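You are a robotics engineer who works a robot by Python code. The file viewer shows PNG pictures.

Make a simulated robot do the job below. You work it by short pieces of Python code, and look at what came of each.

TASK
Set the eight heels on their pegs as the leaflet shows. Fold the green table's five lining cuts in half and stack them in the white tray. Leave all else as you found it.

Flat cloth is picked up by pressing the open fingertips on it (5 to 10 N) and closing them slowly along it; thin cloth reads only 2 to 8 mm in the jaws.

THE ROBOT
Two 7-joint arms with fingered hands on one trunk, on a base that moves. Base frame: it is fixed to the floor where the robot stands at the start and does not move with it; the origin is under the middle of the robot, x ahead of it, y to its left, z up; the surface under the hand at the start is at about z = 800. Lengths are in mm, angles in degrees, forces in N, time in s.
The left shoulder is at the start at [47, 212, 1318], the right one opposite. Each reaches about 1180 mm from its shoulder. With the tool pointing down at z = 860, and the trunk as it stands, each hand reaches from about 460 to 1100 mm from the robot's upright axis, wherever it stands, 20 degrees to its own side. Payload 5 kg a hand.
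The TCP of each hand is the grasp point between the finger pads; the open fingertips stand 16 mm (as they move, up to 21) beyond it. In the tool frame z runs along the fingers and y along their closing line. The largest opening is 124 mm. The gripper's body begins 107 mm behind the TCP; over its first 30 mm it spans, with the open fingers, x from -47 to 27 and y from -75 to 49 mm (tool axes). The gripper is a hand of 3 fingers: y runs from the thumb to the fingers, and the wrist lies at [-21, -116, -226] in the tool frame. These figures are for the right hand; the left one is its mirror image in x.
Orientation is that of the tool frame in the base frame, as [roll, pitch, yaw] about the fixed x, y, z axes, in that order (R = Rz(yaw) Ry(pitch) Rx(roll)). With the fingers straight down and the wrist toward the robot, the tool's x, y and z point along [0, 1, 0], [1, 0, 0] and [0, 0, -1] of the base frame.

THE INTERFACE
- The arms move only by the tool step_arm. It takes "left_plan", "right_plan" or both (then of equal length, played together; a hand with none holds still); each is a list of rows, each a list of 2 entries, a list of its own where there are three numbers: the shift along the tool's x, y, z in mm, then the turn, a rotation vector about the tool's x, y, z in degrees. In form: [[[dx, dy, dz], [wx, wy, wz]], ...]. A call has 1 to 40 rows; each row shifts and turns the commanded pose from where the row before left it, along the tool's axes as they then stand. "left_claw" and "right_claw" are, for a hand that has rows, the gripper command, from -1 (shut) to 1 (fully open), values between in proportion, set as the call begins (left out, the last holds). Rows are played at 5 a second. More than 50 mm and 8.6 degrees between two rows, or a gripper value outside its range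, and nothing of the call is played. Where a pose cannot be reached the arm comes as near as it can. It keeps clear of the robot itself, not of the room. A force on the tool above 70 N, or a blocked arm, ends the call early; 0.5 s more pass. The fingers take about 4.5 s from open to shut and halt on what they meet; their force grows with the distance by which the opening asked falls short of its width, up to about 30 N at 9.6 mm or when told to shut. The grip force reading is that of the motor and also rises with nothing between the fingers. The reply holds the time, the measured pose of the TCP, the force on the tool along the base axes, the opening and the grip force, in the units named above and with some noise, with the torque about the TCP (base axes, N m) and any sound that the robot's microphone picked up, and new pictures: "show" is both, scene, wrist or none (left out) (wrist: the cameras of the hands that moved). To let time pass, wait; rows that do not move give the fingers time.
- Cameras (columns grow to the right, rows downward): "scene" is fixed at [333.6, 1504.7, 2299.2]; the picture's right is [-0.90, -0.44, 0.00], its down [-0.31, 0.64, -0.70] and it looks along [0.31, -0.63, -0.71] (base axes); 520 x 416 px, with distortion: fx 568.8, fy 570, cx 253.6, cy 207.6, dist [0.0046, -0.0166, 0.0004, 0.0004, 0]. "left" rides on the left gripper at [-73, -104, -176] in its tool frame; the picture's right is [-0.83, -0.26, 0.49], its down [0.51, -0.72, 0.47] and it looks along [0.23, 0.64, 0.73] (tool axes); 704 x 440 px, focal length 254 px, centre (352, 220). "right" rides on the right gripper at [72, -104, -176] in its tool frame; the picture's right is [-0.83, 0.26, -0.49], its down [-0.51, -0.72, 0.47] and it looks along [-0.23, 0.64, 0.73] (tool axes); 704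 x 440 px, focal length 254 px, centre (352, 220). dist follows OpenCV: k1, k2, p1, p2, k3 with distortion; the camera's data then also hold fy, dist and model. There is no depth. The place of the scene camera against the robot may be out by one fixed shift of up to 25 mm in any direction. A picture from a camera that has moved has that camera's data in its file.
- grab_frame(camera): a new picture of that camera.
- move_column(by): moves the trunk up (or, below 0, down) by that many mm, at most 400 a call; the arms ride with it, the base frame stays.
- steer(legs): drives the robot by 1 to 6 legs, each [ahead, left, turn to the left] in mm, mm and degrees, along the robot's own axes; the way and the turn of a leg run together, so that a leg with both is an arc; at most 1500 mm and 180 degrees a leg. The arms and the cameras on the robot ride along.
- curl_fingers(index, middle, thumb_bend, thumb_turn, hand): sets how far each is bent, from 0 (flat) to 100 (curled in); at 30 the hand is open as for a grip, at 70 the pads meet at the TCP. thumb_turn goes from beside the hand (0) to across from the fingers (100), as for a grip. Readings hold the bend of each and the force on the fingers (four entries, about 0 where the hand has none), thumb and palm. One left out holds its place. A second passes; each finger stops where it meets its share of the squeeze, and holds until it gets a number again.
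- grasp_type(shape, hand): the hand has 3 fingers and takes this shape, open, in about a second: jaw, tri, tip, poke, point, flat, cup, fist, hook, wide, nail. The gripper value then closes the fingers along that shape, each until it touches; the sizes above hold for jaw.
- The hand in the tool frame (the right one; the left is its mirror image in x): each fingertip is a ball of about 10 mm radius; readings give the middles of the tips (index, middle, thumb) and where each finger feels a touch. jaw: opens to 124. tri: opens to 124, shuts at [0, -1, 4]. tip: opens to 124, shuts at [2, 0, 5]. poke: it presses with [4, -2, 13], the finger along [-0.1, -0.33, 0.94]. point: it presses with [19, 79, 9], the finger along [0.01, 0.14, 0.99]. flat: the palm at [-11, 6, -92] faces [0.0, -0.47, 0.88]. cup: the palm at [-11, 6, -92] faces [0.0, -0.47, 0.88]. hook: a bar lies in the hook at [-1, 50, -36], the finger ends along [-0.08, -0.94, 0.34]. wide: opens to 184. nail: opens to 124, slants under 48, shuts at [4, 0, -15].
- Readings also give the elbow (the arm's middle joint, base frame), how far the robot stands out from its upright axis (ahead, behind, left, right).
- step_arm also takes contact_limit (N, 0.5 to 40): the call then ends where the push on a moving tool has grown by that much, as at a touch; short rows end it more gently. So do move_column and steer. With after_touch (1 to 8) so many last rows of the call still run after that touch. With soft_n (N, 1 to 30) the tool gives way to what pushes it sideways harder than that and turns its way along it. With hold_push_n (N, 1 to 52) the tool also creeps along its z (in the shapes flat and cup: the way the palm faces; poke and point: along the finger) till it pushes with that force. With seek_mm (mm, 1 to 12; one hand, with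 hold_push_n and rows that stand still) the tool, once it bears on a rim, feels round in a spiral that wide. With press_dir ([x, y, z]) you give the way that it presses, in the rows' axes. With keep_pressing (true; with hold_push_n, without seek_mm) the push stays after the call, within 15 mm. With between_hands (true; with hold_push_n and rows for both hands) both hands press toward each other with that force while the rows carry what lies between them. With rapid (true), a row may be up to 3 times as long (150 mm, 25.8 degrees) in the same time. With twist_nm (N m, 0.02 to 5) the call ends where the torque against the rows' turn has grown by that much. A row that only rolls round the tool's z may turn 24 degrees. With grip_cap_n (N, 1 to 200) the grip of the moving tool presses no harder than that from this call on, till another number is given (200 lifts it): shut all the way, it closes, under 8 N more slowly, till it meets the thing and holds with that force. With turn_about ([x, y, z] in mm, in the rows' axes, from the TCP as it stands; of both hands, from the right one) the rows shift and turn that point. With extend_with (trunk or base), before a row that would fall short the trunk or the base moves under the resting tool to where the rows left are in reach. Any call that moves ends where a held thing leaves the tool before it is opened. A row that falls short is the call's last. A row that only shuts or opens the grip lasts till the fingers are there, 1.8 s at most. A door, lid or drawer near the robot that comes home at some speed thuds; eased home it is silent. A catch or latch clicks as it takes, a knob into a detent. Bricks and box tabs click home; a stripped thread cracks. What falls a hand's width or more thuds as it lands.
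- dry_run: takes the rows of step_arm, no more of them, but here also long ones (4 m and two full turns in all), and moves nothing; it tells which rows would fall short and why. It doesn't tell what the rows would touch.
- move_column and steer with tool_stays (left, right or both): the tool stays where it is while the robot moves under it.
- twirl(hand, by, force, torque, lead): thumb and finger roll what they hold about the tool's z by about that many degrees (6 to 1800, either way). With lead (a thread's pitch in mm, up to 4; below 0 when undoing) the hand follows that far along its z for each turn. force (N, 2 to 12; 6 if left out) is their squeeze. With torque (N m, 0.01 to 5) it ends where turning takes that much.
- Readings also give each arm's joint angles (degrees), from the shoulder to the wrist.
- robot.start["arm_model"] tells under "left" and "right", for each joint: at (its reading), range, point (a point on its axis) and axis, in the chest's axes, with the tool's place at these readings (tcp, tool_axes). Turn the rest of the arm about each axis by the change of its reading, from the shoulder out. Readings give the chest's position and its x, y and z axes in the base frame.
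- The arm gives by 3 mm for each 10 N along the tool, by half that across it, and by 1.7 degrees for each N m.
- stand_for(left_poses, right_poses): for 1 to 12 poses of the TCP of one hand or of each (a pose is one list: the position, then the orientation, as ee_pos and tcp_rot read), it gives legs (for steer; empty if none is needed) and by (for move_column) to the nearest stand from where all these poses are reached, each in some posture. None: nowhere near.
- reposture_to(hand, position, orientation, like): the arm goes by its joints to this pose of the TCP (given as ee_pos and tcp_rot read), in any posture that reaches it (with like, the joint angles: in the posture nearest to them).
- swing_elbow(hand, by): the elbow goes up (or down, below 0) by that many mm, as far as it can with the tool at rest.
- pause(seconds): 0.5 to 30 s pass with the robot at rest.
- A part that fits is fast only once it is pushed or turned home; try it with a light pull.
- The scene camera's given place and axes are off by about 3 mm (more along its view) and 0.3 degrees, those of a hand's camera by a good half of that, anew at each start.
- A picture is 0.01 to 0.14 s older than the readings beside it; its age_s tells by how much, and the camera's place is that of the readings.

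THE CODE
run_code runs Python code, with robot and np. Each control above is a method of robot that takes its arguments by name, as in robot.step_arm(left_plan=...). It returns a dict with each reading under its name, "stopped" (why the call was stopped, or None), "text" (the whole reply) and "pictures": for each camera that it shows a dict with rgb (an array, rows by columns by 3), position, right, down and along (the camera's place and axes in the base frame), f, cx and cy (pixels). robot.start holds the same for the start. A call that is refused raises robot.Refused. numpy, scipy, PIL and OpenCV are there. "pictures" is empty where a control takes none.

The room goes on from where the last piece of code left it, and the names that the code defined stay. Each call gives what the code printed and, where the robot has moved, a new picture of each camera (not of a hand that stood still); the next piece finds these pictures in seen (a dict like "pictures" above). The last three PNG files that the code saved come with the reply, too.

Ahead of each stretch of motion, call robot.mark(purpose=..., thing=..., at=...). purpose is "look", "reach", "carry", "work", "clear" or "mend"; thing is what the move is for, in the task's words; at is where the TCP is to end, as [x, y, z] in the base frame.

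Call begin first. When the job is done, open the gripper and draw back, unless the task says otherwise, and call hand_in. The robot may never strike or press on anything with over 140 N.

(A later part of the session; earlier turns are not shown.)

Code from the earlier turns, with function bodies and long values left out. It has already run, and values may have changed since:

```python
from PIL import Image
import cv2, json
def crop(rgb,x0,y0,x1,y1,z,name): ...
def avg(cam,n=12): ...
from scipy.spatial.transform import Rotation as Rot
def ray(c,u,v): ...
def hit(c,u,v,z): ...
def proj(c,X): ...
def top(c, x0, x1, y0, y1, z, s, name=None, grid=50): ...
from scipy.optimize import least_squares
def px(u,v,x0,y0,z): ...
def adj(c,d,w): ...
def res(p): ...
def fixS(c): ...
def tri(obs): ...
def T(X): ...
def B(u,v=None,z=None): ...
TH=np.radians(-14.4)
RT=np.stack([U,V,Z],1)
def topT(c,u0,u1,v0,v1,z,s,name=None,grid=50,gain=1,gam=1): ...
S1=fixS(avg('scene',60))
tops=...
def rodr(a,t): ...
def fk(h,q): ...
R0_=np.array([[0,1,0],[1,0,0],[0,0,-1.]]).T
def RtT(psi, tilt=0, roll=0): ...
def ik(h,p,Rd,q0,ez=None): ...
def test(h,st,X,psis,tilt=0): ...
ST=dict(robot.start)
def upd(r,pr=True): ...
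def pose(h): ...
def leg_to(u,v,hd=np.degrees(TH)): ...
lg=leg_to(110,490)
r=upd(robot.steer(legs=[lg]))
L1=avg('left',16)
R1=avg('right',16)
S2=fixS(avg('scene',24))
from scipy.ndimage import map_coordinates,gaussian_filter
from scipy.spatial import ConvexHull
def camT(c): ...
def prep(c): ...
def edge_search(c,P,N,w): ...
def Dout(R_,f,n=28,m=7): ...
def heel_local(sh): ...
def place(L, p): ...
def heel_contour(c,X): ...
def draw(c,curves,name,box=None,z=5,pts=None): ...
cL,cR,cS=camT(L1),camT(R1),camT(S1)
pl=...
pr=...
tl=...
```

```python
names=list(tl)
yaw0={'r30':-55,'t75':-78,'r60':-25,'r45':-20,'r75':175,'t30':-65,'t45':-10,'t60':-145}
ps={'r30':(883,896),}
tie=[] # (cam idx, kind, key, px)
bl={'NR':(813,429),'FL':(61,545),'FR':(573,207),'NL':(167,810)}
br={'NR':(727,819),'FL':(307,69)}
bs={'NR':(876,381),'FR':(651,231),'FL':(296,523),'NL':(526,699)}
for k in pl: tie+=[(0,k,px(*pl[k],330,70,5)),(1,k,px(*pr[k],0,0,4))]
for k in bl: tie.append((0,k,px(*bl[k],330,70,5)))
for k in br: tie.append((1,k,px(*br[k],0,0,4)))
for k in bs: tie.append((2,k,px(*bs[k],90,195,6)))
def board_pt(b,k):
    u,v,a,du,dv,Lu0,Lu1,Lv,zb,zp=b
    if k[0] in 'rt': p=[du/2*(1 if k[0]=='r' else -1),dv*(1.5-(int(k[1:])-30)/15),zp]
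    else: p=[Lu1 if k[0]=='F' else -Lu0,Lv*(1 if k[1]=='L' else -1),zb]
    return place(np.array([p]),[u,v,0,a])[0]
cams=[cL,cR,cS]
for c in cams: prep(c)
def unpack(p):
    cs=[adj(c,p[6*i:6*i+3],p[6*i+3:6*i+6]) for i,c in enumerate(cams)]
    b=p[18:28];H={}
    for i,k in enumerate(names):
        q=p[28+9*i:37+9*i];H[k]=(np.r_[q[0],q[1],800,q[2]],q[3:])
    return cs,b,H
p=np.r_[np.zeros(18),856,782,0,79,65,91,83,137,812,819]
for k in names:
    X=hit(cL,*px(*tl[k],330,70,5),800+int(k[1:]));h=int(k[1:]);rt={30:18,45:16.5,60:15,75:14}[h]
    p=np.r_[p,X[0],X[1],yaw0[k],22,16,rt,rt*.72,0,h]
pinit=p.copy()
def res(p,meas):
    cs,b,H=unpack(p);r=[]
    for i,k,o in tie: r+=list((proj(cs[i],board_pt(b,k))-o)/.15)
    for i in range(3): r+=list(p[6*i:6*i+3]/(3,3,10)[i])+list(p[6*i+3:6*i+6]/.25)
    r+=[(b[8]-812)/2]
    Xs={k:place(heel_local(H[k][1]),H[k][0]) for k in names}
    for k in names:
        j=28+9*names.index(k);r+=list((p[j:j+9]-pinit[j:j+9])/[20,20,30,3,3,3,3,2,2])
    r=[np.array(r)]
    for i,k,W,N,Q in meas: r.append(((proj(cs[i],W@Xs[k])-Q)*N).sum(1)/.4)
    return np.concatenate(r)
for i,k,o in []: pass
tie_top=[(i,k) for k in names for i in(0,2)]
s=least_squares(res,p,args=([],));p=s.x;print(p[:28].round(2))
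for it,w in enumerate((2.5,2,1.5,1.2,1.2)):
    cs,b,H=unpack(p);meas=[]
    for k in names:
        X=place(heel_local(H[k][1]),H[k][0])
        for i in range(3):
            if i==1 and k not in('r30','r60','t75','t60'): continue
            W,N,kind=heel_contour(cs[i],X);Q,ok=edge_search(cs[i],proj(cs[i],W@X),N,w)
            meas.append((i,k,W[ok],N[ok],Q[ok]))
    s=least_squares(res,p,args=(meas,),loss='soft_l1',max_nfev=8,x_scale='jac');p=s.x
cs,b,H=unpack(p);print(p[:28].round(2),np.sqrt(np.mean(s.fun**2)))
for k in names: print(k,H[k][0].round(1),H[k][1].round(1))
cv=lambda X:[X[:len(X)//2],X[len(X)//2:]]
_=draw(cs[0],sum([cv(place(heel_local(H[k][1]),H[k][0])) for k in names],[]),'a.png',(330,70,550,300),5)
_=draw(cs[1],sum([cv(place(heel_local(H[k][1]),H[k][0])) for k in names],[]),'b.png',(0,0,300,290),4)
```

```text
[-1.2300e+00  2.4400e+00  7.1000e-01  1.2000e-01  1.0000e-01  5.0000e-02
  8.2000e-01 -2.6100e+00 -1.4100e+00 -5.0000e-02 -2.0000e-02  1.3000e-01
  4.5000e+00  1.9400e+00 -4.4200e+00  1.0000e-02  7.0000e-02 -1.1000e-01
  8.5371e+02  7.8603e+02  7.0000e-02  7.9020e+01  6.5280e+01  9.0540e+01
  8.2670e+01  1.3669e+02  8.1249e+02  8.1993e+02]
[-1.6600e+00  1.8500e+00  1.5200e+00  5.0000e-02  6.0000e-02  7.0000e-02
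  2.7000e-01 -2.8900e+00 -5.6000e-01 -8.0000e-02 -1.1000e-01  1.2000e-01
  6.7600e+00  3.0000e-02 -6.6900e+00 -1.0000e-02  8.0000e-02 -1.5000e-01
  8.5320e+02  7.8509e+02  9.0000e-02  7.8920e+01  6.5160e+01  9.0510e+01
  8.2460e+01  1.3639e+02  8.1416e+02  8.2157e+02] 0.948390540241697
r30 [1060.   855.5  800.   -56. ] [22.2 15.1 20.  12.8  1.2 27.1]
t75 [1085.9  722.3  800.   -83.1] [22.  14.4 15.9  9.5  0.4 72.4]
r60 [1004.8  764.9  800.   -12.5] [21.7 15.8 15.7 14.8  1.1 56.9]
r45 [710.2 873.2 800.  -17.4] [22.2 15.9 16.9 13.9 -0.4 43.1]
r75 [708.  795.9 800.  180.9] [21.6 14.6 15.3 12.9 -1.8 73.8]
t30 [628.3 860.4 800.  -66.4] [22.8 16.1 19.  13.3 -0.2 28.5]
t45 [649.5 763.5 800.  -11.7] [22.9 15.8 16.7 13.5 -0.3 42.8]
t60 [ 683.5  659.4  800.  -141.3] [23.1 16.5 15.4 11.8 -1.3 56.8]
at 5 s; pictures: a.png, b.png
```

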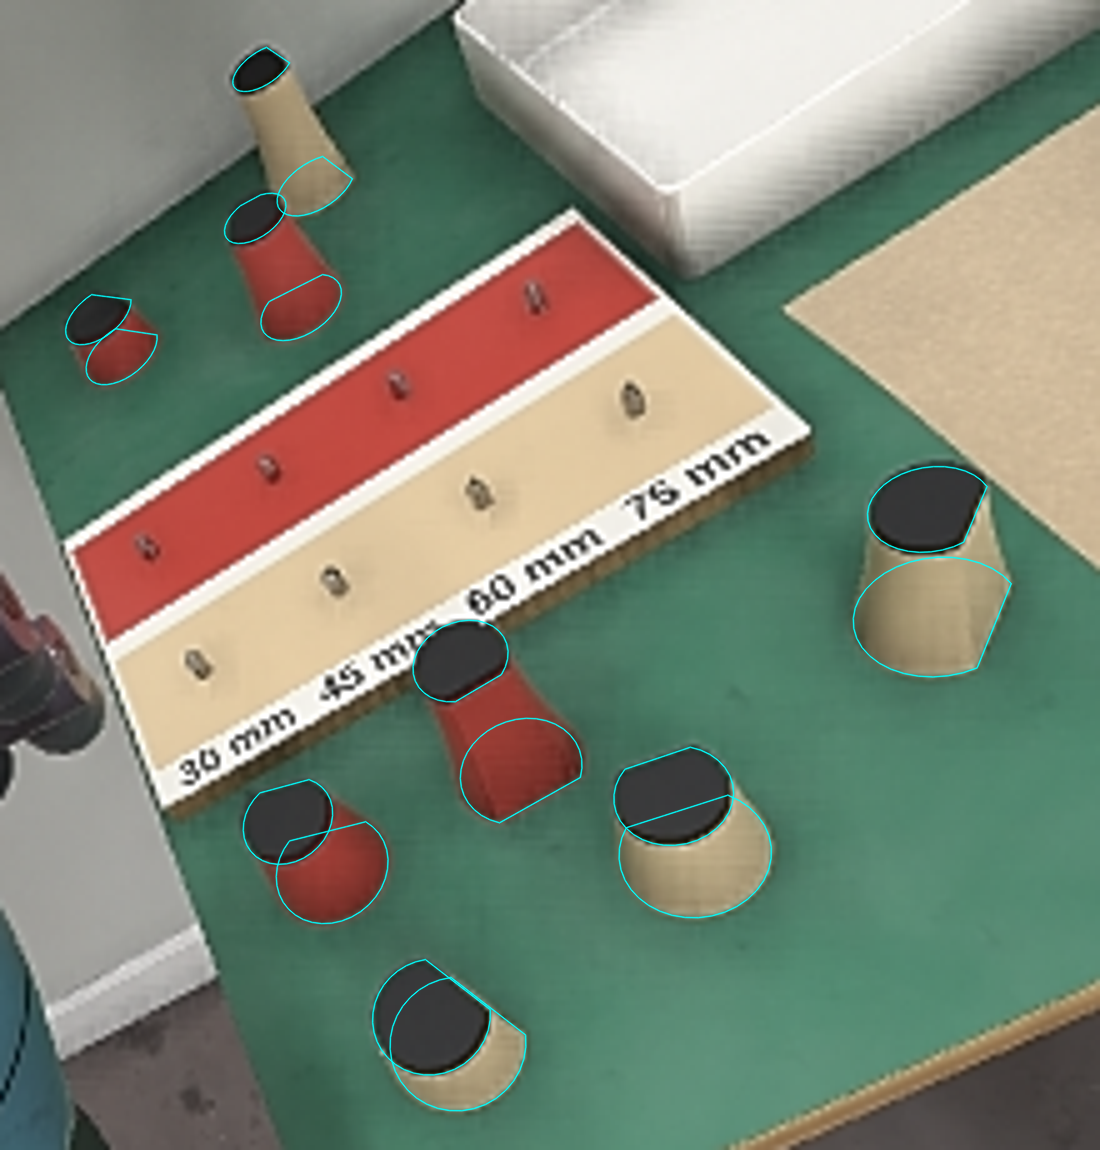

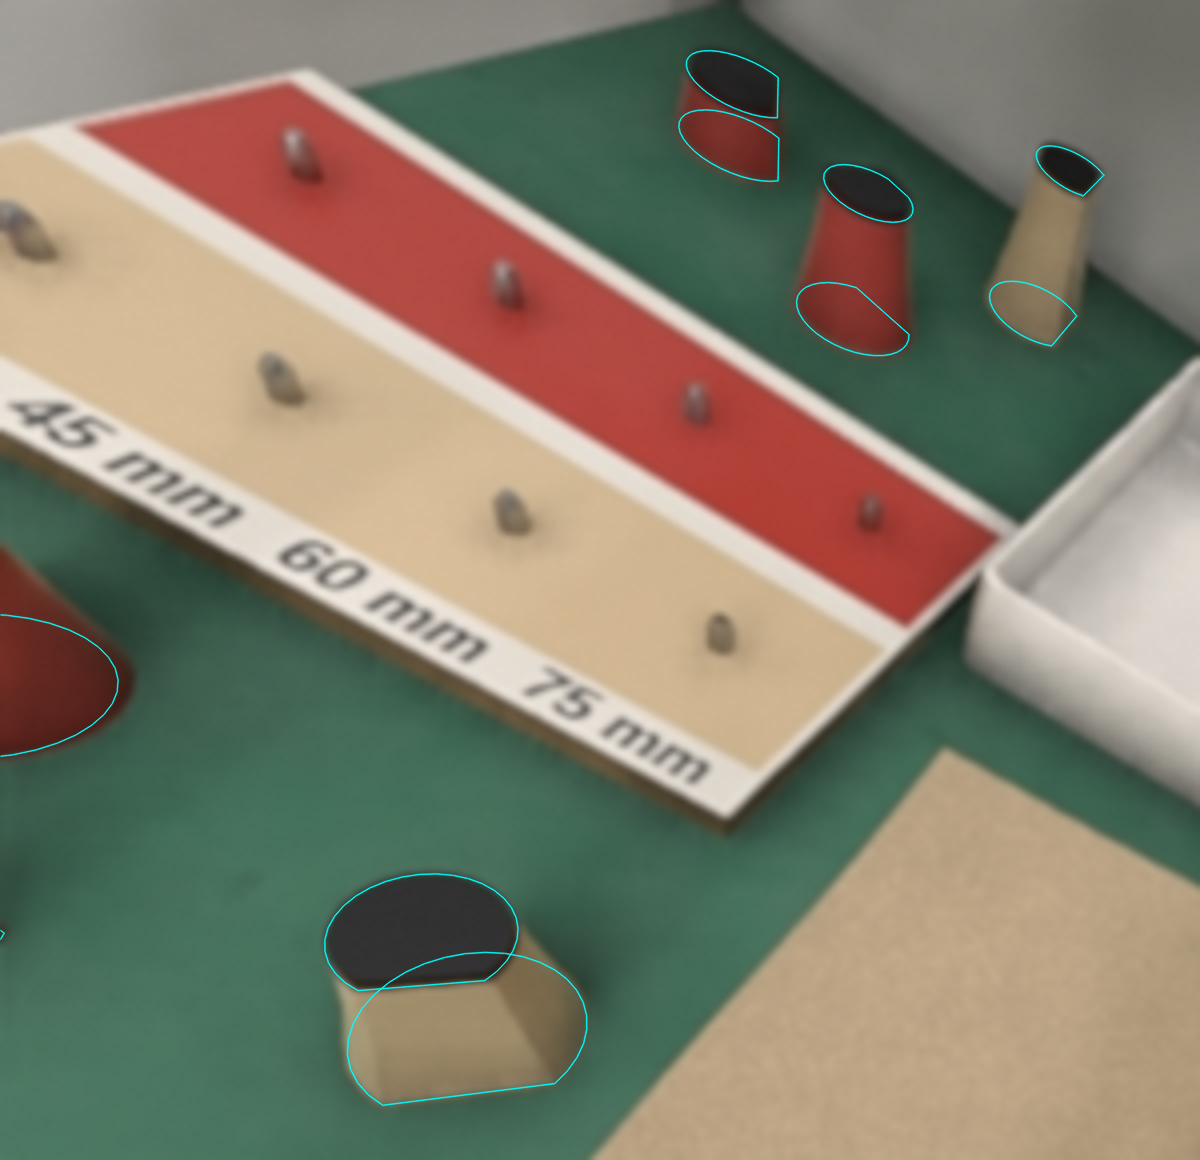

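```python
from scipy.interpolate import PchipInterpolator
BD=b.copy()
PEG={k:board_pt(BD,k)[:2] for k in names}
SH={30:(22.5,15.9,19,13.4,0,29),45:(22.5,15.9,17.2,12.6,0,44),60:(22.5,15.9,15.6,11.4,0,58.5),75:(22.5,15.9,14.2,10.2,0,73.5)}
HE={k:H[k][0].copy() for k in names}
print({k:v.round(1) for k,v in PEG.items()})
def w_now(h):
    p,Rm=pose(h);M=Rm@R0_.T;a=Rot.from_matrix(M).as_euler('ZXY',degrees=True)
    return np.r_[p,a[0],-a[2],a[1]]
def wR(w): return RtT(w[3],w[4],w[5])
def full(w): return np.r_[w,np.zeros(6-len(w))].astype(float)
def path(hw,vm=38,wm=7.6,ramp=2.5,n=None):
    # hw: {hand:[waypoints]}, equal counts; returns {hand: array of poses incl. start}
    Wp={h:np.array([w_now(h)]+[full(w) for w in ws]) for h,ws in hw.items()}
    def cost(A):
        d=np.diff(A,axis=0);return np.maximum(np.linalg.norm(d[:,:3],axis=1)/vm,np.linalg.norm(d[:,3:],axis=1)/wm)
    c=np.max([cost(A) for A in Wp.values()],0)+1e-3
    s=np.r_[0,np.cumsum(c**.8)];ss=np.linspace(0,s[-1],600)
    D={h:PchipInterpolator(s,A)(ss) for h,A in Wp.items()}
    L=np.r_[0,np.cumsum(np.max([cost(A) for A in D.values()],0)+1e-7)]
    N=n or max(1,int(np.ceil(L[-1]+(ramp if L[-1]>ramp else 2*np.sqrt(L[-1]*ramp)-L[-1]))))
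    tt=np.linspace(0,N,N*20+1);vel=np.minimum(1,np.minimum(tt,N-tt)/ramp+.02);pos=np.r_[0,np.cumsum((vel[1:]+vel[:-1])/2)];pos=pos[::20]/pos[-1]*L[-1]
    return {h:np.stack([np.interp(pos,L,A[:,i]) for i in range(6)],1) for h,A in D.items()}
def rows(Pw):
    out=[]
    for a,b_ in zip(Pw[:-1],Pw[1:]):
        Ra,Rb=wR(a),wR(b_)
        out.append([(Ra.T@(b_[:3]-a[:3])).round(3).tolist(),np.degrees(Rot.from_matrix(Ra.T@Rb).as_rotvec()).round(3).tolist()])
    return out
def handsph(h,g):
    m=1 if h=='left' else -1;y=g/2+10;S_=[]
    def cap(a,b_,r0,r1,n=5):
        for s in np.linspace(0,1,n): S_.append(np.r_[(np.array(a)*(1-s)+np.array(b_)*s)*[m,1,1],r0+(r1-r0)*s])
    pip=(53+.38*g*.58,-38-.13*g)
    for x in(-9,15.5): cap((x,y,7),(x,*pip),10,11);cap((x,*pip),(x,35,-88),11,14)
    cap((0,-y,7),(2,-(y*.55+28),-50),10,14);cap((2,-(y*.55+28),-50),(8,-52,-110),15,23)
    cap((8,20,-108),(15,-70,-165),26,33);cap((-73,-104,-176),(-20,-95,-185),16,12,3)
    return np.array(S_)
def boxd(Pt,lo,hi):
    return np.linalg.norm(np.maximum(np.maximum(np.array(lo)-Pt,Pt-np.array(hi)),0),axis=1)
def clear(h,Pw,g,skip=(),held=None,verbose=True):
    CHt=RT.T@np.array(ST['chest axes']).T;CPt=T(ST['chest position']);q=np.array(ST[h+'_joint angles'],float);best={};HS=handsph(h,g);worst=0
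    for i,w in enumerate(Pw):
        Rm=wR(w);q,e,pts=ik(h,CHt.T@(w[:3]-CPt),CHt.T@Rm,q);worst=max(worst,e);ax=CHt@fk(h,q)[3][5];pts=pts@CHt.T+CPt
        wr,el=pts[5],pts[3];d=(el-wr)/np.linalg.norm(el-wr)
        A=[np.r_[wr+ax*t,42] for t in(-16,0,16)]+[np.r_[wr+d*t,r_] for t,r_ in((60,48),(135,66),(190,74),(250,68),(330,50),(443,65))]
        A=np.array(A);Hh=np.c_[HS[:,:3]@Rm.T+w[:3],HS[:,3]]
        for nm,Sx in(('arm',A),('hand',Hh)):
            C,r_=Sx[:,:3],Sx[:,3]
            ds={'shelf':boxd(C,(958,460,1135),(1200,920,1600))-r_,'wall':1156-C[:,0]-r_,'table':boxd(C,(560,-1500,760),(1200,930,801))-r_,'board':boxd(C,(762,648,760),(937,922,814))-r_}
            ds['tray']=np.min([boxd(C,lo,hi) for lo,hi in(((868,330,800),(873,630,850)),((1064,330,800),(1069,630,850)),((868,330,800),(1069,335,850)),((868,625,800),(1069,630,850)))],0)-r_
            for k in names:
                if k in skip: continue
                sh=SH[int(k[1:])];z=C[:,2]-HE[k][2];zc=np.clip(z,0,sh[5]+1);rr=sh[0]+(sh[2]-sh[0])*zc/sh[5]
                ds[k]=np.hypot(np.maximum(np.linalg.norm(C[:,:2]-HE[k][:2],axis=1)-rr,0),z-zc)-r_
            for k,v in ds.items():
                if v.min()<best.get((nm,k),(1e9,))[0]: best[nm,k]=(v.min(),i)
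    if verbose: print(h,len(Pw)-1,'rows; ik err %.1f;'%worst,'q',q.round(),' '.join('%s-%s %.0f@%d;'%(*k,*v) for k,v in sorted(best.items(),key=lambda x:x[1][0]) if v[0]<35))
    return best
def claw(g): return float(np.clip(g/62-1,-1,1))
def brief(hs=('left',)):
    for h in hs: print('t',ST['t'],h,w_now(h).round(1),'F',T(ST[h+'_contact_force']).round(1),'gap',ST[h+'_finger_gap'],'grip',ST[h+'_gripper_force'],'ff',ST[h+'_finger forces'],'q',np.round(ST[h+'_joint angles']),'el',T(ST[h+'_elbow']).round())
def play(PP,gaps={},still=0,**kw):
    a={h+'_plan':rows(Pw)+[[[0,0,0],[0,0,0]]]*still for h,Pw in PP.items()}
    for h,g in gaps.items(): a[h+'_claw']=claw(g)
    r=upd(robot.step_arm(**a,**kw));brief(list(PP))
    ex=[l for l in r['text'].split('\n') if not l.startswith(('left_','right_','t:','trunk','robot x','stands','chest'))]
    if ex: print(ex)
    return r
def dry(PP):
    r=robot.dry_run(**{h+'_plan':rows(Pw) for h,Pw in PP.items()});print(r['text']);return r
def mark(pur,th,w): robot.mark(purpose=pur,thing=th,at=B(np.array(w[:3],float)).round(1).tolist())
print(w_now('left'),w_now('right'))
PP=path({'left':[(800,872,930,20,8),(990,862,872,33,16),(1050,856,852,35,14),(1060,855,819,35,0)]})
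clear('left',PP['left'],62);r=dry(PP);print(r.keys())
```

```text
{'r30': array([892.5, 882.9]), 't75': array([813.9, 687.3]), 'r60': array([892.7, 752.6]), 'r45': array([892.6, 817.7]), 'r75': array([892.8, 687.4]), 't30': array([813.6, 882.8]), 't45': array([813.7, 817.6]), 't60': array([813.8, 752.5])}
[ 5.63491852e+02  8.79051752e+02  1.03480000e+03 -1.00000000e-01
 -4.00000000e-01 -4.00000000e-01] [ 7.12853753e+02  4.69427446e+02  9.57200000e+02  3.00000000e-01
 -5.00000000e-01  0.00000000e+00]
left 19 rows; ik err 16.3; q [ 64.  16. -16.  56.  -1. -69.  41.] hand-table 1@19; hand-r30 10@19; hand-wall 25@19; hand-r60 33@17;
every row is in reach
left fingertips at the last pose, as now bent (base frame): [[1309.0, 581.0, 816.0], [1300.0, 604.0, 815.0], [1172.0, 539.0, 818.0]]
dict_keys(['stopped', 'text', 'every row is in reach', 'left fingertips at the last pose, as now bent (base frame)', 'pictures'])
at 5 s; pictures: scene
```

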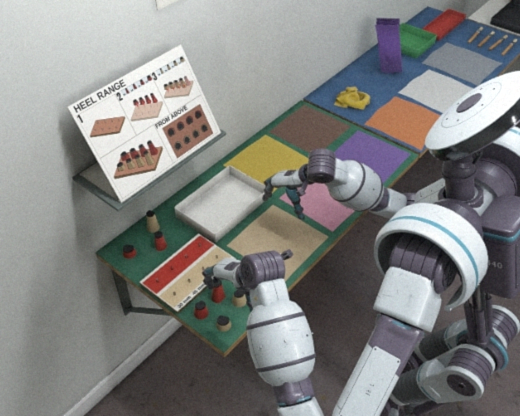

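```python
PP=path({'left':[(800,872,935,20,8),(1010,861,872,34,16)]})
clear('left',PP['left'],64)
mark('reach','red 30 mm heel',PP['left'][-1])
r=play(PP,{'left':64})
print(ST['left_fingertips'],ST['chest position'],ST['chest axes'])
```

```text
left 16 rows; ik err 16.3; q [ 51.  22. -18.  81. -10. -70.  49.] 
t 8.6 left [ 1.0099e+03  8.6090e+02  8.7310e+02  3.4000e+01  1.6000e+01 -2.0000e-01] F [ 0.3 -0.1 -0.9] gap 62.6 grip 0.0 ff [0.0, 0.1, 0.0, 0.0, 0.0, 0.0] q [ 52.  24. -22.  81.  -8. -70.  52.] el [432. 884. 970.]
["left joints allow a turn about the tool's z of: [150.0, -120.0]"]
[[-8.2, 41.8, 4.5], [15.2, 40.6, 4.4], [-0.9, -42.8, 4.3]] [258.1, 435.0, 1324.7] [[0.9174, -0.2324, -0.323], [0.2455, 0.9694, 0.0], [0.3131, -0.0793, 0.9464]]
at 9 s; pictures: scene, left
```

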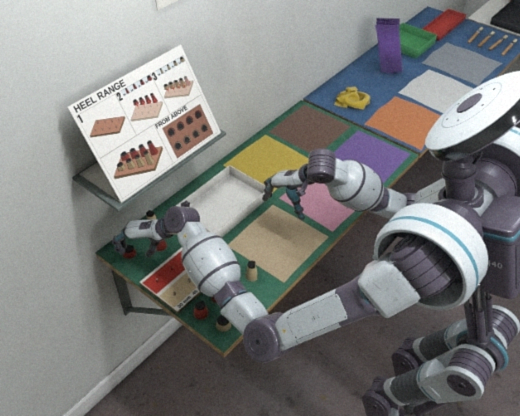

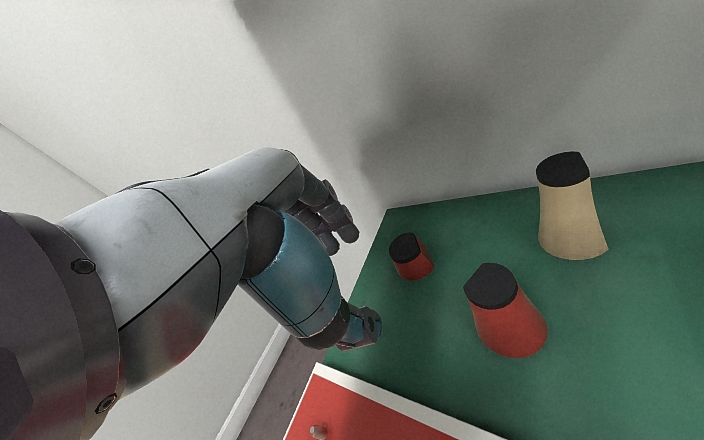

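```python
np.set_printoptions(suppress=True,linewidth=170)
L2=camT(avg('left',8));R2=camT(avg('right',6))
crop(L2['rgb'],280,130,640,440,4,'a.png')
crop(R2['rgb'],0,0,330,200,4,'b.png')
crop(avg('scene',8)['rgb'],60,150,260,330,6,'c.png')
```

```text
at 9 s; pictures: a.png, b.png, c.png
```

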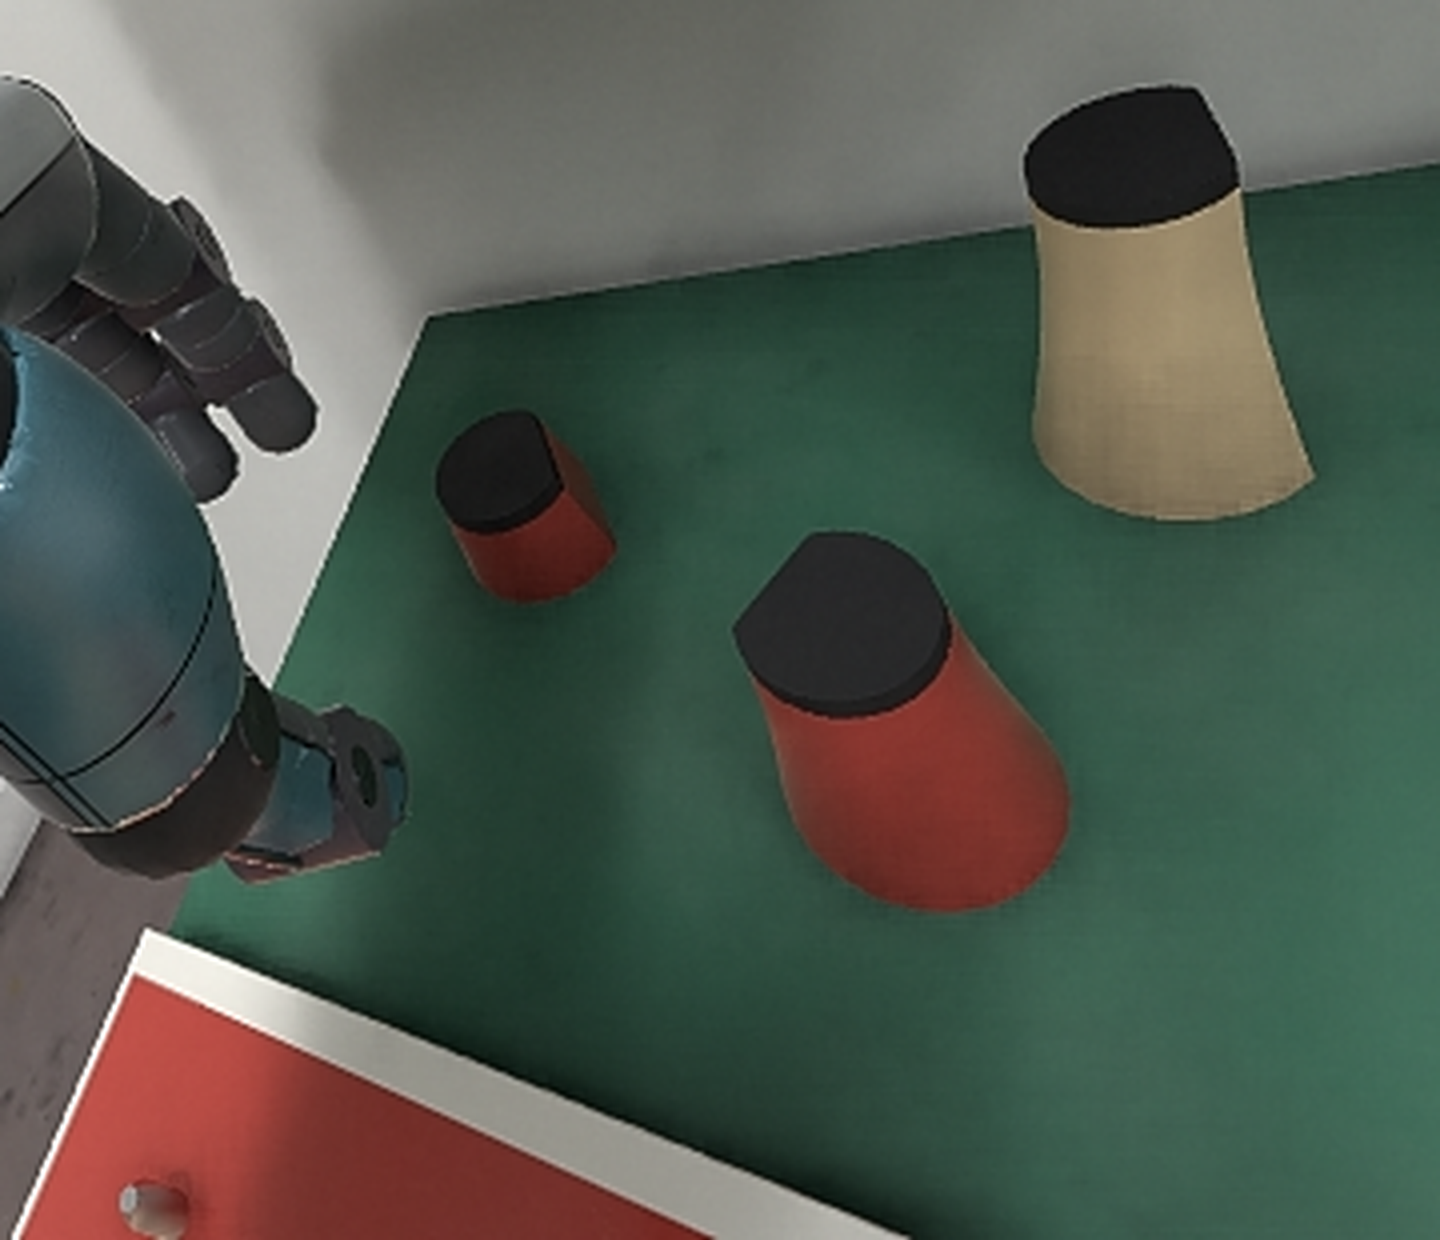

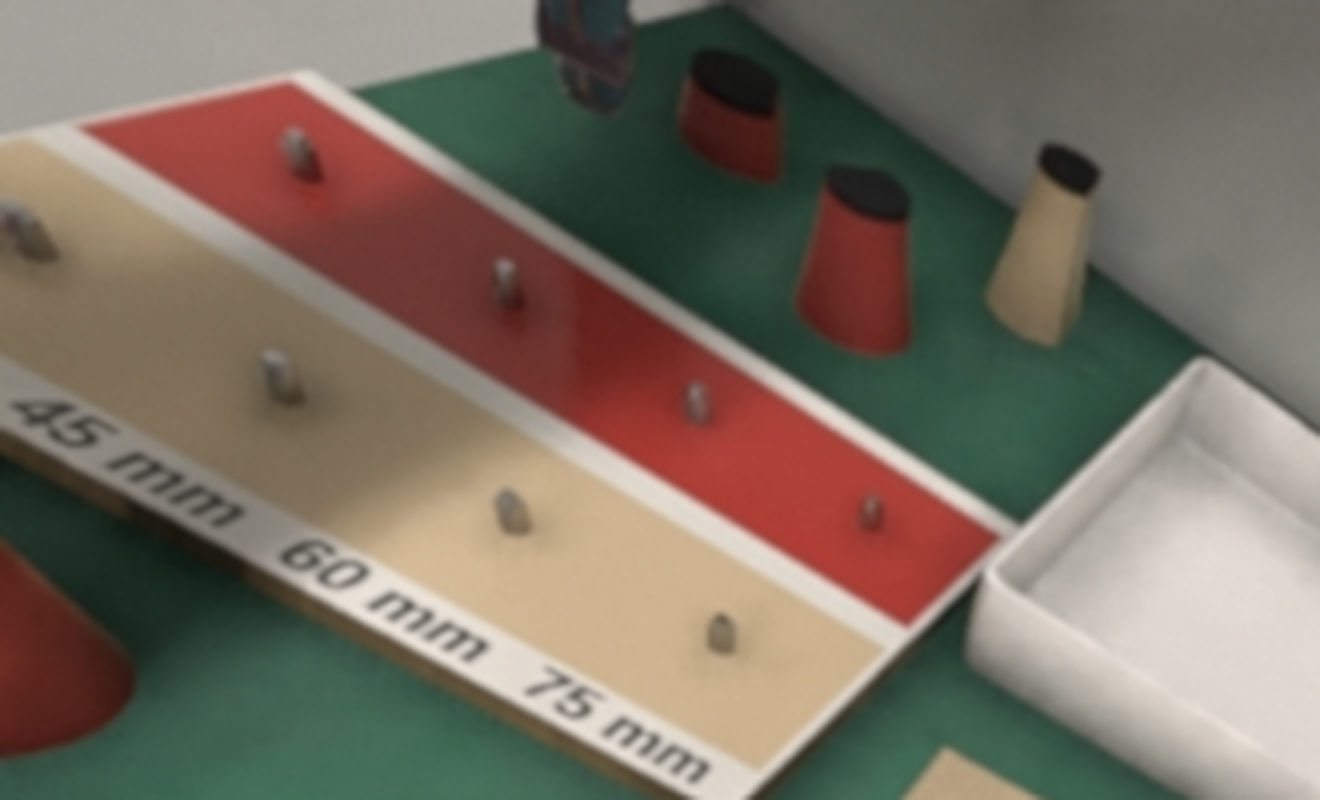

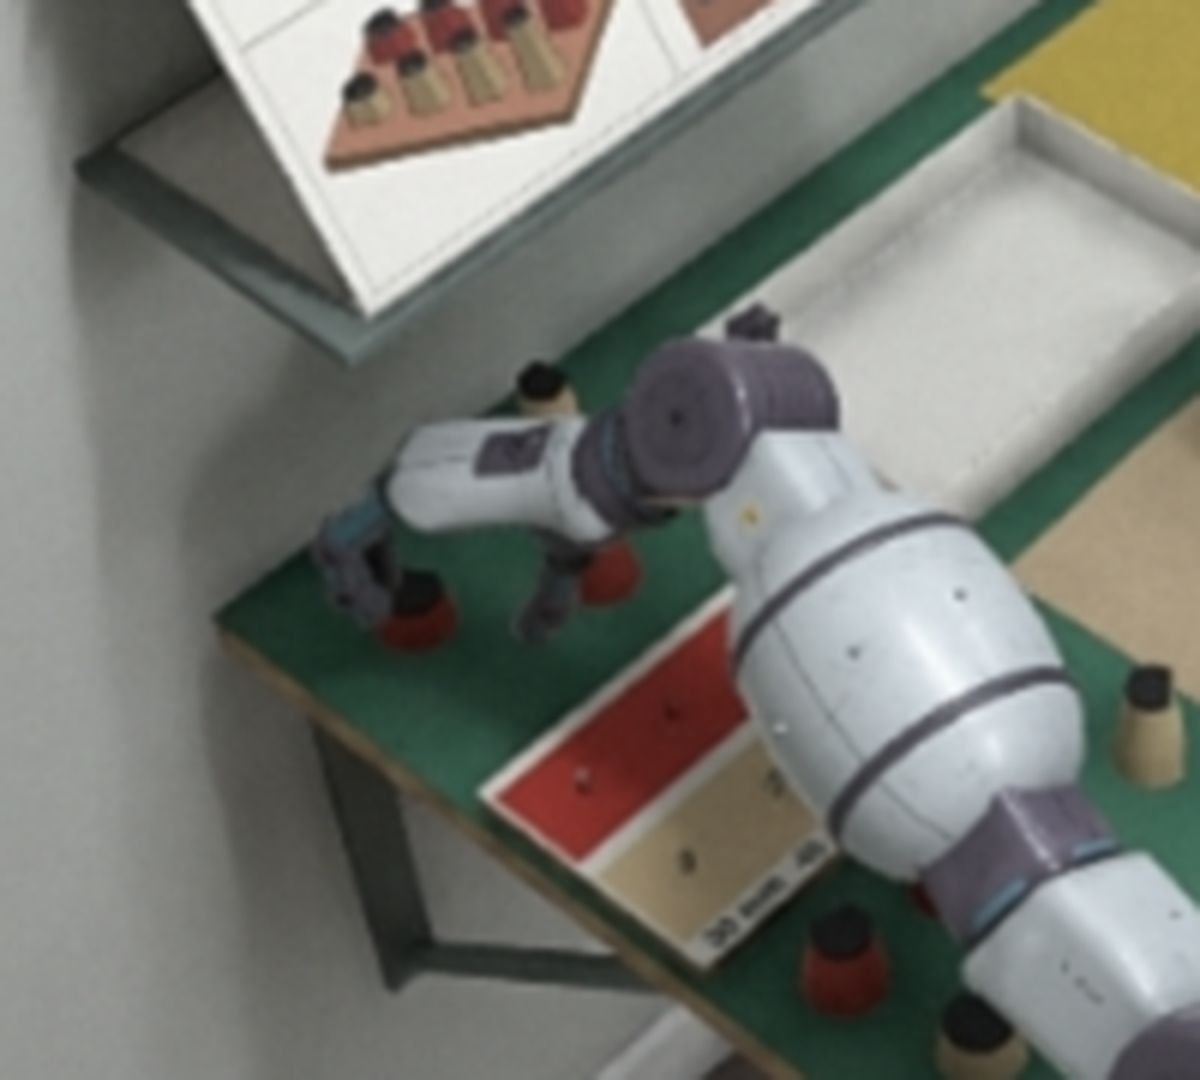

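```python
NR=35
def heel_local(sh):
    Rb,fr,Rt,pw,lt,h,ex=sh;out=[]
    for s in(0,.25,.5,.75,1):
        R_=Rt+(Rb-Rt)*(1-s)**pw;o=Dout(R_,R_*fr)*[1,ex];out.append(np.c_[o,np.full(NR,s*(h-lt))])
    out.append(np.c_[o,np.full(NR,h)])
    return np.vstack(out)
def heel_contour(c,X):
    uv=proj(c,X);n=NR;nr=len(X)//n
    W=[];N=[];kind=[];hulls=[]
    for j in range(nr-1):
        hv=ConvexHull(uv[j*n:(j+2)*n]).vertices+j*n;hulls.append(hv)
    polys=[uv[hv].astype(np.float32) for hv in hulls]
    for j,hv in enumerate(hulls):
        cen=uv[hv].mean(0)
        for a,b_ in zip(hv,np.roll(hv,-1)):
            ra,rb=a//n,b_//n
            if j<nr-2 and ra==rb and ra!=0: continue
            Ln=np.linalg.norm(uv[a]-uv[b_]);k=int(max(1,min(8,Ln//2)));tan=uv[b_]-uv[a];nn=np.array([tan[1],-tan[0]]);nn/=np.linalg.norm(nn)+1e-9
            for s in (np.arange(k)+.5)/k:
                w=np.zeros(len(X));w[a]+=1-s;w[b_]+=s;q=w@uv
                if j<nr-2 and any(cv2.pointPolygonTest(pp,(float(q[0]),float(q[1])),True)>.3 for jj,pp in enumerate(polys) if jj!=j): continue
                W.append(w);N.append(nn if nn@(q-cen)>0 else -nn);kind.append(0 if j==nr-2 else(1 if ra==rb else 2))
    return np.array(W),np.array(N),np.array(kind)
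def shp(g,h): return (g[0],g[1],g[4+(h-30)//15],g[2],g[3],h+g[8],g[9])
g0=np.array([22.5,.72,1.3,4,18.5,16.5,15,13.5,0,1.])
cams=[cL,cR,cS,prep(L2)]
vis={0:names,1:['r30','r60','t75','t60'],2:names,3:['r30','r60','t75']}
tie2=tie+[(3,'FL',px(146,927,280,130,4)),(3,'r30',px(153,1208,280,130,4))]
def unpack(p):
    cs=[adj(c,p[6*i:6*i+3],p[6*i+3:6*i+6]) for i,c in enumerate(cams)]
    return cs,p[24:34],p[34:44],p[44],{k:np.r_[p[45+3*i:47+3*i],p[44],p[47+3*i]] for i,k in enumerate(names)}
p2=np.r_[p[:18],np.zeros(6),BD,g0,800,np.concatenate([HE[k][[0,1,3]] for k in names])]
p2[45+3*names.index('r60')+2]=-5
def res(p,meas,pre=False):
    cs,b,g,zt,Hh=unpack(p);r=[]
    for i,k,o in tie2: r+=list((proj(cs[i],board_pt(b,k))-o)/(.15 if i<3 else .4))
    for i in range(4): r+=list(p[6*i:6*i+3]/(3,3,10,2)[i])+list(p[6*i+3:6*i+6]/.25)
    r+=list((g-g0)/[2,.1,.5,2,2,2,2,2,2,.05])+[(zt-800)/5]
    Xs={k:place(heel_local(shp(g,int(k[1:]))),Hh[k]) for k in names}
    r=[np.array(r)]
    for i,k,W,N,Q in meas: r.append(((proj(cs[i],W@Xs[k])-Q)*N).sum(1)/(.5,.5,.6,.4)[i])
    return np.concatenate(r)
cs,b,g,zt,Hh=unpack(p2)
rings=lambda X:[X[:NR],X[-2*NR:-NR],X[-NR:]]
for it,w in enumerate((5,4,3,2,1.5,1.2)):
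    cs,b,g,zt,Hh=unpack(p2);meas=[]
    for i in range(4):
        for k in vis[i]:
            X=place(heel_local(shp(g,int(k[1:]))),Hh[k])
            W,N,kind=heel_contour(cs[i],X);Q,ok=edge_search(cs[i],proj(cs[i],W@X),N,w if i==3 else min(w,1.5))
            meas.append((i,k,W[ok],N[ok],Q[ok]))
    s=least_squares(res,p2,args=(meas,),loss='soft_l1',max_nfev=6,x_scale='jac');p2=s.x
cs,b,g,zt,Hh=unpack(p2);print(p2[:24].reshape(4,6).round(2),b.round(1),g.round(2),zt,np.sqrt(np.mean(s.fun**2)))
for k in names: print(k,Hh[k].round(1))
_=draw(cs[3],sum([rings(place(heel_local(shp(g,int(k[1:]))),Hh[k])) for k in vis[3]],[]),'a.png',(360,130,640,380),5)
```

```text
[[-2.27  0.06 -0.2   0.2  -0.16  0.12]
 [-1.16 -2.24 -1.67 -0.09 -0.35 -0.05]
 [ 7.2   0.17 -5.43  0.02  0.07 -0.19]
 [ 2.07  0.52  4.58  0.09  2.4   1.09]] [853.9 784.9  -0.   79.1  65.1  90.8  82.7 136.4 814.4 821.5] [22.93  0.74  1.5   3.99 18.05 16.21 14.87 14.08 -1.46  1.01] 800.9169870781054 0.8245134140984146
r30 [1061.5  855.1  800.9  -56.2]
t75 [1087.3  722.8  800.9  -83. ]
r60 [1006.4  764.5  800.9   22.2]
r45 [711.2 872.9 800.9 -17.7]
r75 [710.3 795.3 800.9 180.9]
t30 [628.9 860.4 800.9 -66.7]
t45 [650.  763.1 800.9 -10.8]
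t60 [ 684.1  659.8  800.9 -141.5]
at 9 s; pictures: a.png
```

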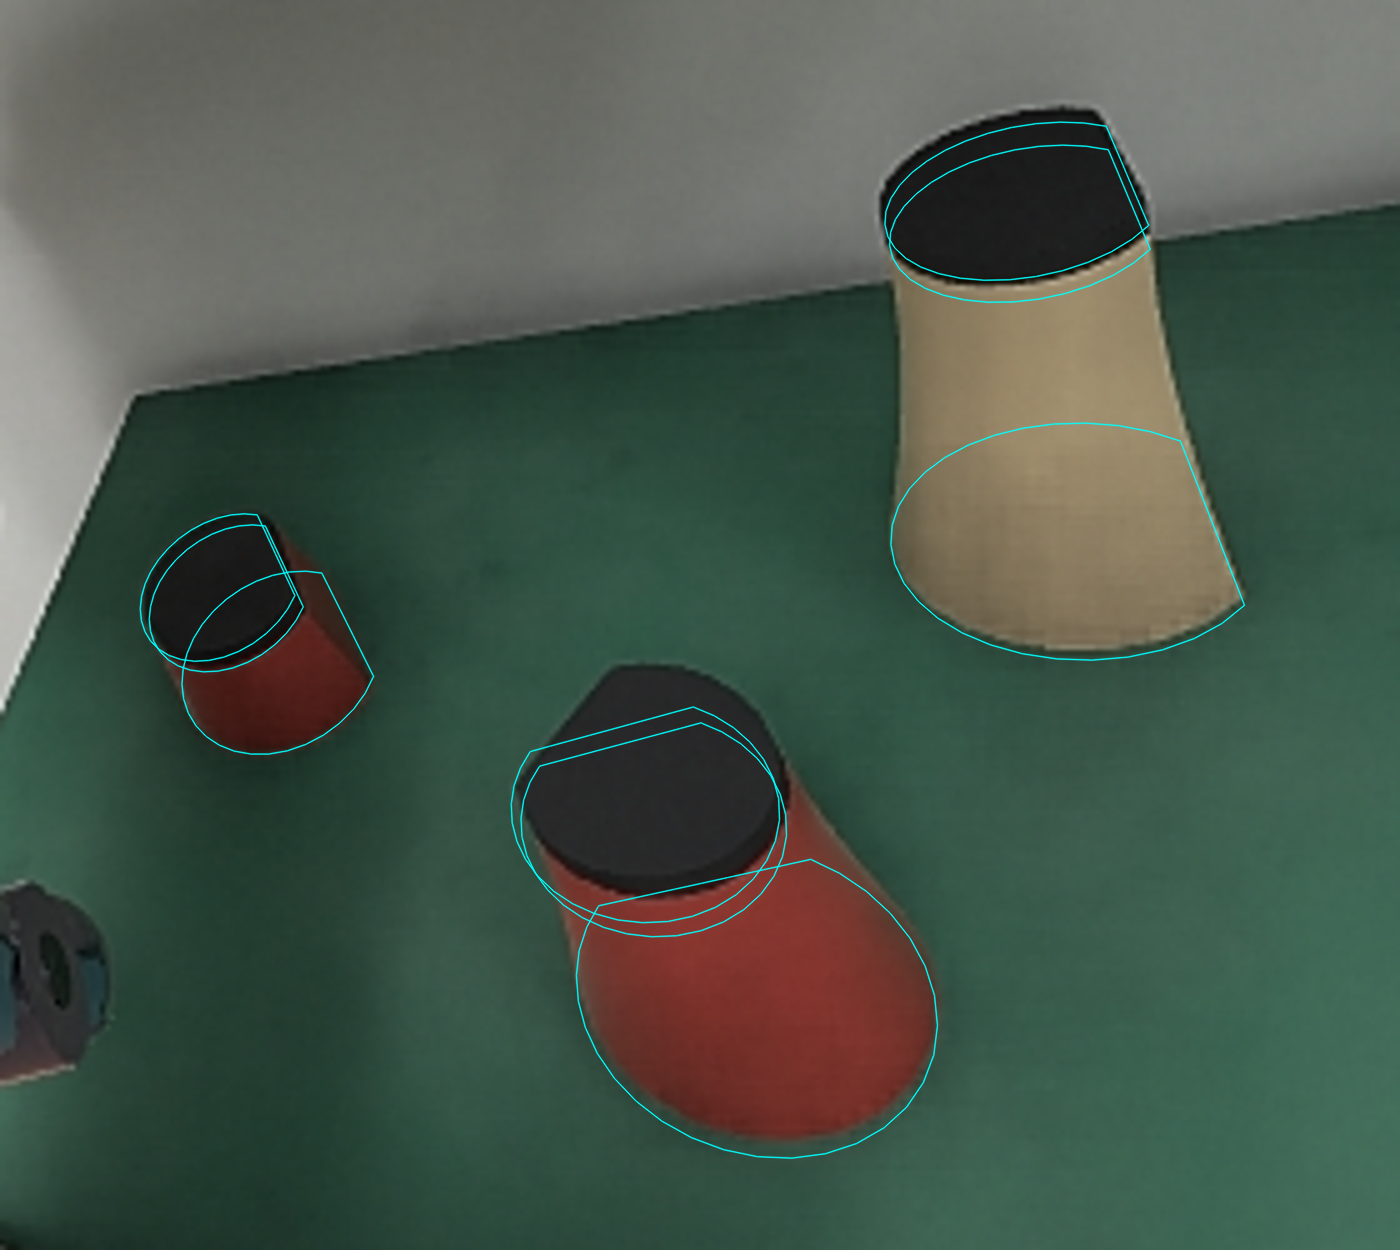

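```python
for nm,q,z in[('FL',(146,927),814),('peg tip',(133,1198),829),('peg mid',(153,1208),821),('table corner',(429,317),800),('r30 top',(498,466),829),('r60 top',(841,617),859),('t75 top',(1131,150),874),('r60 c1',(734,629),859),('r60 c2',(810,537),859)]:
    print(nm,hit(L2,*px(*q,280,130,4),z).round(1))
print(board_pt(BD,'FL'),HE['r30'],HE['r60'],HE['t75'])
print(L2['position'],L2['age_s'])
pp,Rm=pose('left');print(Rm.T@(L2['position']-pp),Rm.T@L2['right'],Rm.T@L2['down'],Rm.T@L2['along'])
_=topT(adj(dict(L2,**{k:B(L2[k]) for k in('position','right','down','along')}),np.zeros(3),np.zeros(3)),950,1150,680,900,859,4,'a.png',20)
```

```text
FL [946.8 918.9 814. ]
peg tip [903.5 879.4 829. ]
peg mid [902.9 880.7 821. ]
table corner [1164.   921.5  800. ]
r30 top [1071.4  851.6  829. ]
r60 top [1016.1  760.7  859. ]
t75 top [1096.8  719.4  874. ]
r60 c1 [1012.8  776.3  859. ]
r60 c2 [1030.7  766.3  859. ]
[935.46261953 921.60357667 814.15885945] [1059.98815079  855.50513612  800.          -55.9649452 ] [1004.78264046  764.86116576  800.          -12.48774892] [1085.87200934  722.28727792  800.          -83.12185091]
[ 927.44866004  718.52075335 1015.        ] 0.05
[ -72.41486424 -103.2244172  -176.95555128] [-0.83022368 -0.26011731  0.49300133] [ 0.50589461 -0.72300552  0.47047619] [0.23402147 0.64011857 0.73177462]
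at 9 s; pictures: a.png
```

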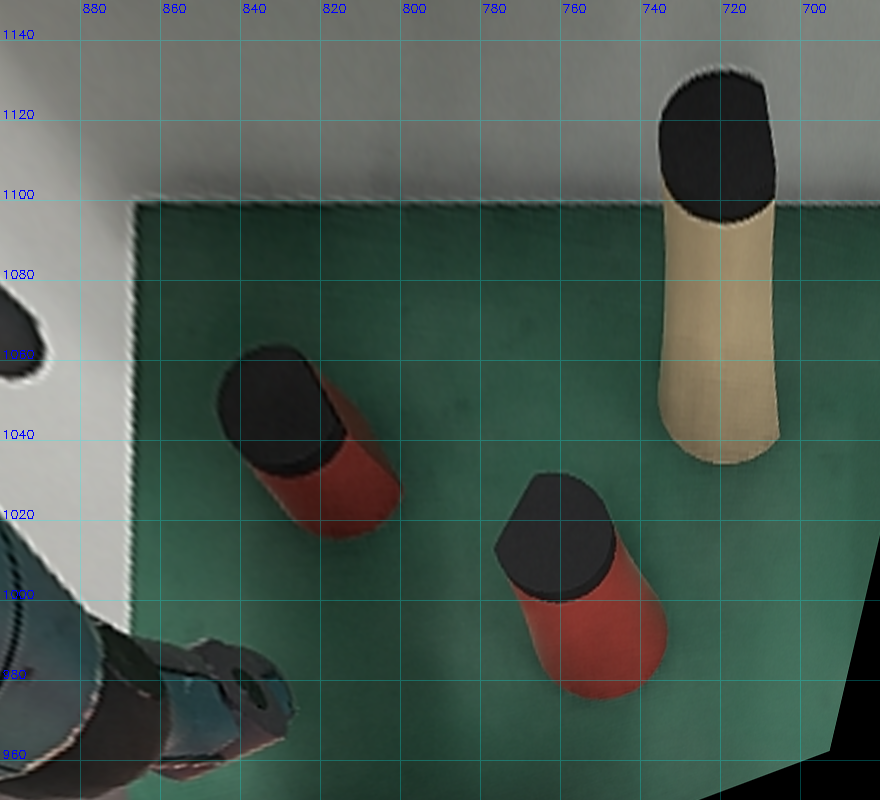

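```python
p2=np.r_[p[:18],-11,4,0,0,0,0,BD,g0,800,np.concatenate([HE[k][[0,1,3]] for k in names])]
p2[45+3*names.index('r60')+2]=61
def rob(r): return np.sign(r)*np.sqrt(2*(np.sqrt(1+r*r)-1))
def res(p,meas,pre=False):
    cs,b,g,zt,Hh=unpack(p);r=[]
    for i,k,o in tie2: r+=list((proj(cs[i],board_pt(b,k))-o)/(.15 if i<3 else .4))
    for i in range(4): r+=list(p[6*i:6*i+3]/(4,4,10,4)[i])+list(p[6*i+3:6*i+6]/.2)
    r+=list((g-g0)/[2,.1,.5,2,2,2,2,2,2,.05])+[(zt-800)/5]
    Xs={k:place(heel_local(shp(g,int(k[1:]))),Hh[k]) for k in names}
    r=[np.array(r)]
    for i,k,W,N,Q in meas: r.append(rob(((proj(cs[i],W@Xs[k])-Q)*N).sum(1)/(.5,.5,.6,.4)[i]))
    return np.concatenate(r)
for it,w in enumerate((4,3,2,1.5,1.2,1.2)):
    cs,b,g,zt,Hh=unpack(p2);meas=[]
    for i in range(4):
        for k in vis[i]:
            X=place(heel_local(shp(g,int(k[1:]))),Hh[k])
            W,N,kind=heel_contour(cs[i],X);Q,ok=edge_search(cs[i],proj(cs[i],W@X),N,w if i==3 else min(w,1.5))
            meas.append((i,k,W[ok],N[ok],Q[ok]))
    s=least_squares(res,p2,args=(meas,),max_nfev=6,x_scale='jac');p2=s.x
cs,b,g,zt,Hh=unpack(p2);print(p2[:24].reshape(4,6).round(2),b.round(1),g.round(2),zt,np.sqrt(np.mean(s.fun**2)))
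for k in names: print(k,Hh[k].round(1))
_=draw(cs[3],sum([rings(place(heel_local(shp(g,int(k[1:]))),Hh[k])) for k in vis[3]],[]),'a.png',(360,130,640,380),5)
```

```text
[[ 0.8   0.21  0.41  0.25 -0.23  0.07]
 [ 1.93 -2.24 -0.42 -0.19 -0.41 -0.15]
 [ 5.87  0.09 -0.47  0.13 -0.04 -0.19]
 [-3.64  2.07 -0.26  0.14 -0.04  0.27]] [858.7 784.9  -0.1  79.5  65.3  91.2  83.2 136.8 814.  821.3] [23.19  0.72  1.51  4.68 18.19 16.31 15.1  14.53 -1.    1.  ] 800.5705274821328 0.5908632084265867
r30 [1067.5  855.   800.6  -60.1]
t75 [1093.6  722.2  800.6  -83. ]
r60 [1012.6  764.8  800.6   61. ]
r45 [715.7 873.3 800.6 -18.5]
r75 [714.5 795.5 800.6 180.5]
t30 [633.  860.7 800.6 -66.7]
t45 [654.1 763.2 800.6 -12.2]
t60 [ 687.9  659.6  800.6 -141.2]
at 9 s; pictures: a.png
```

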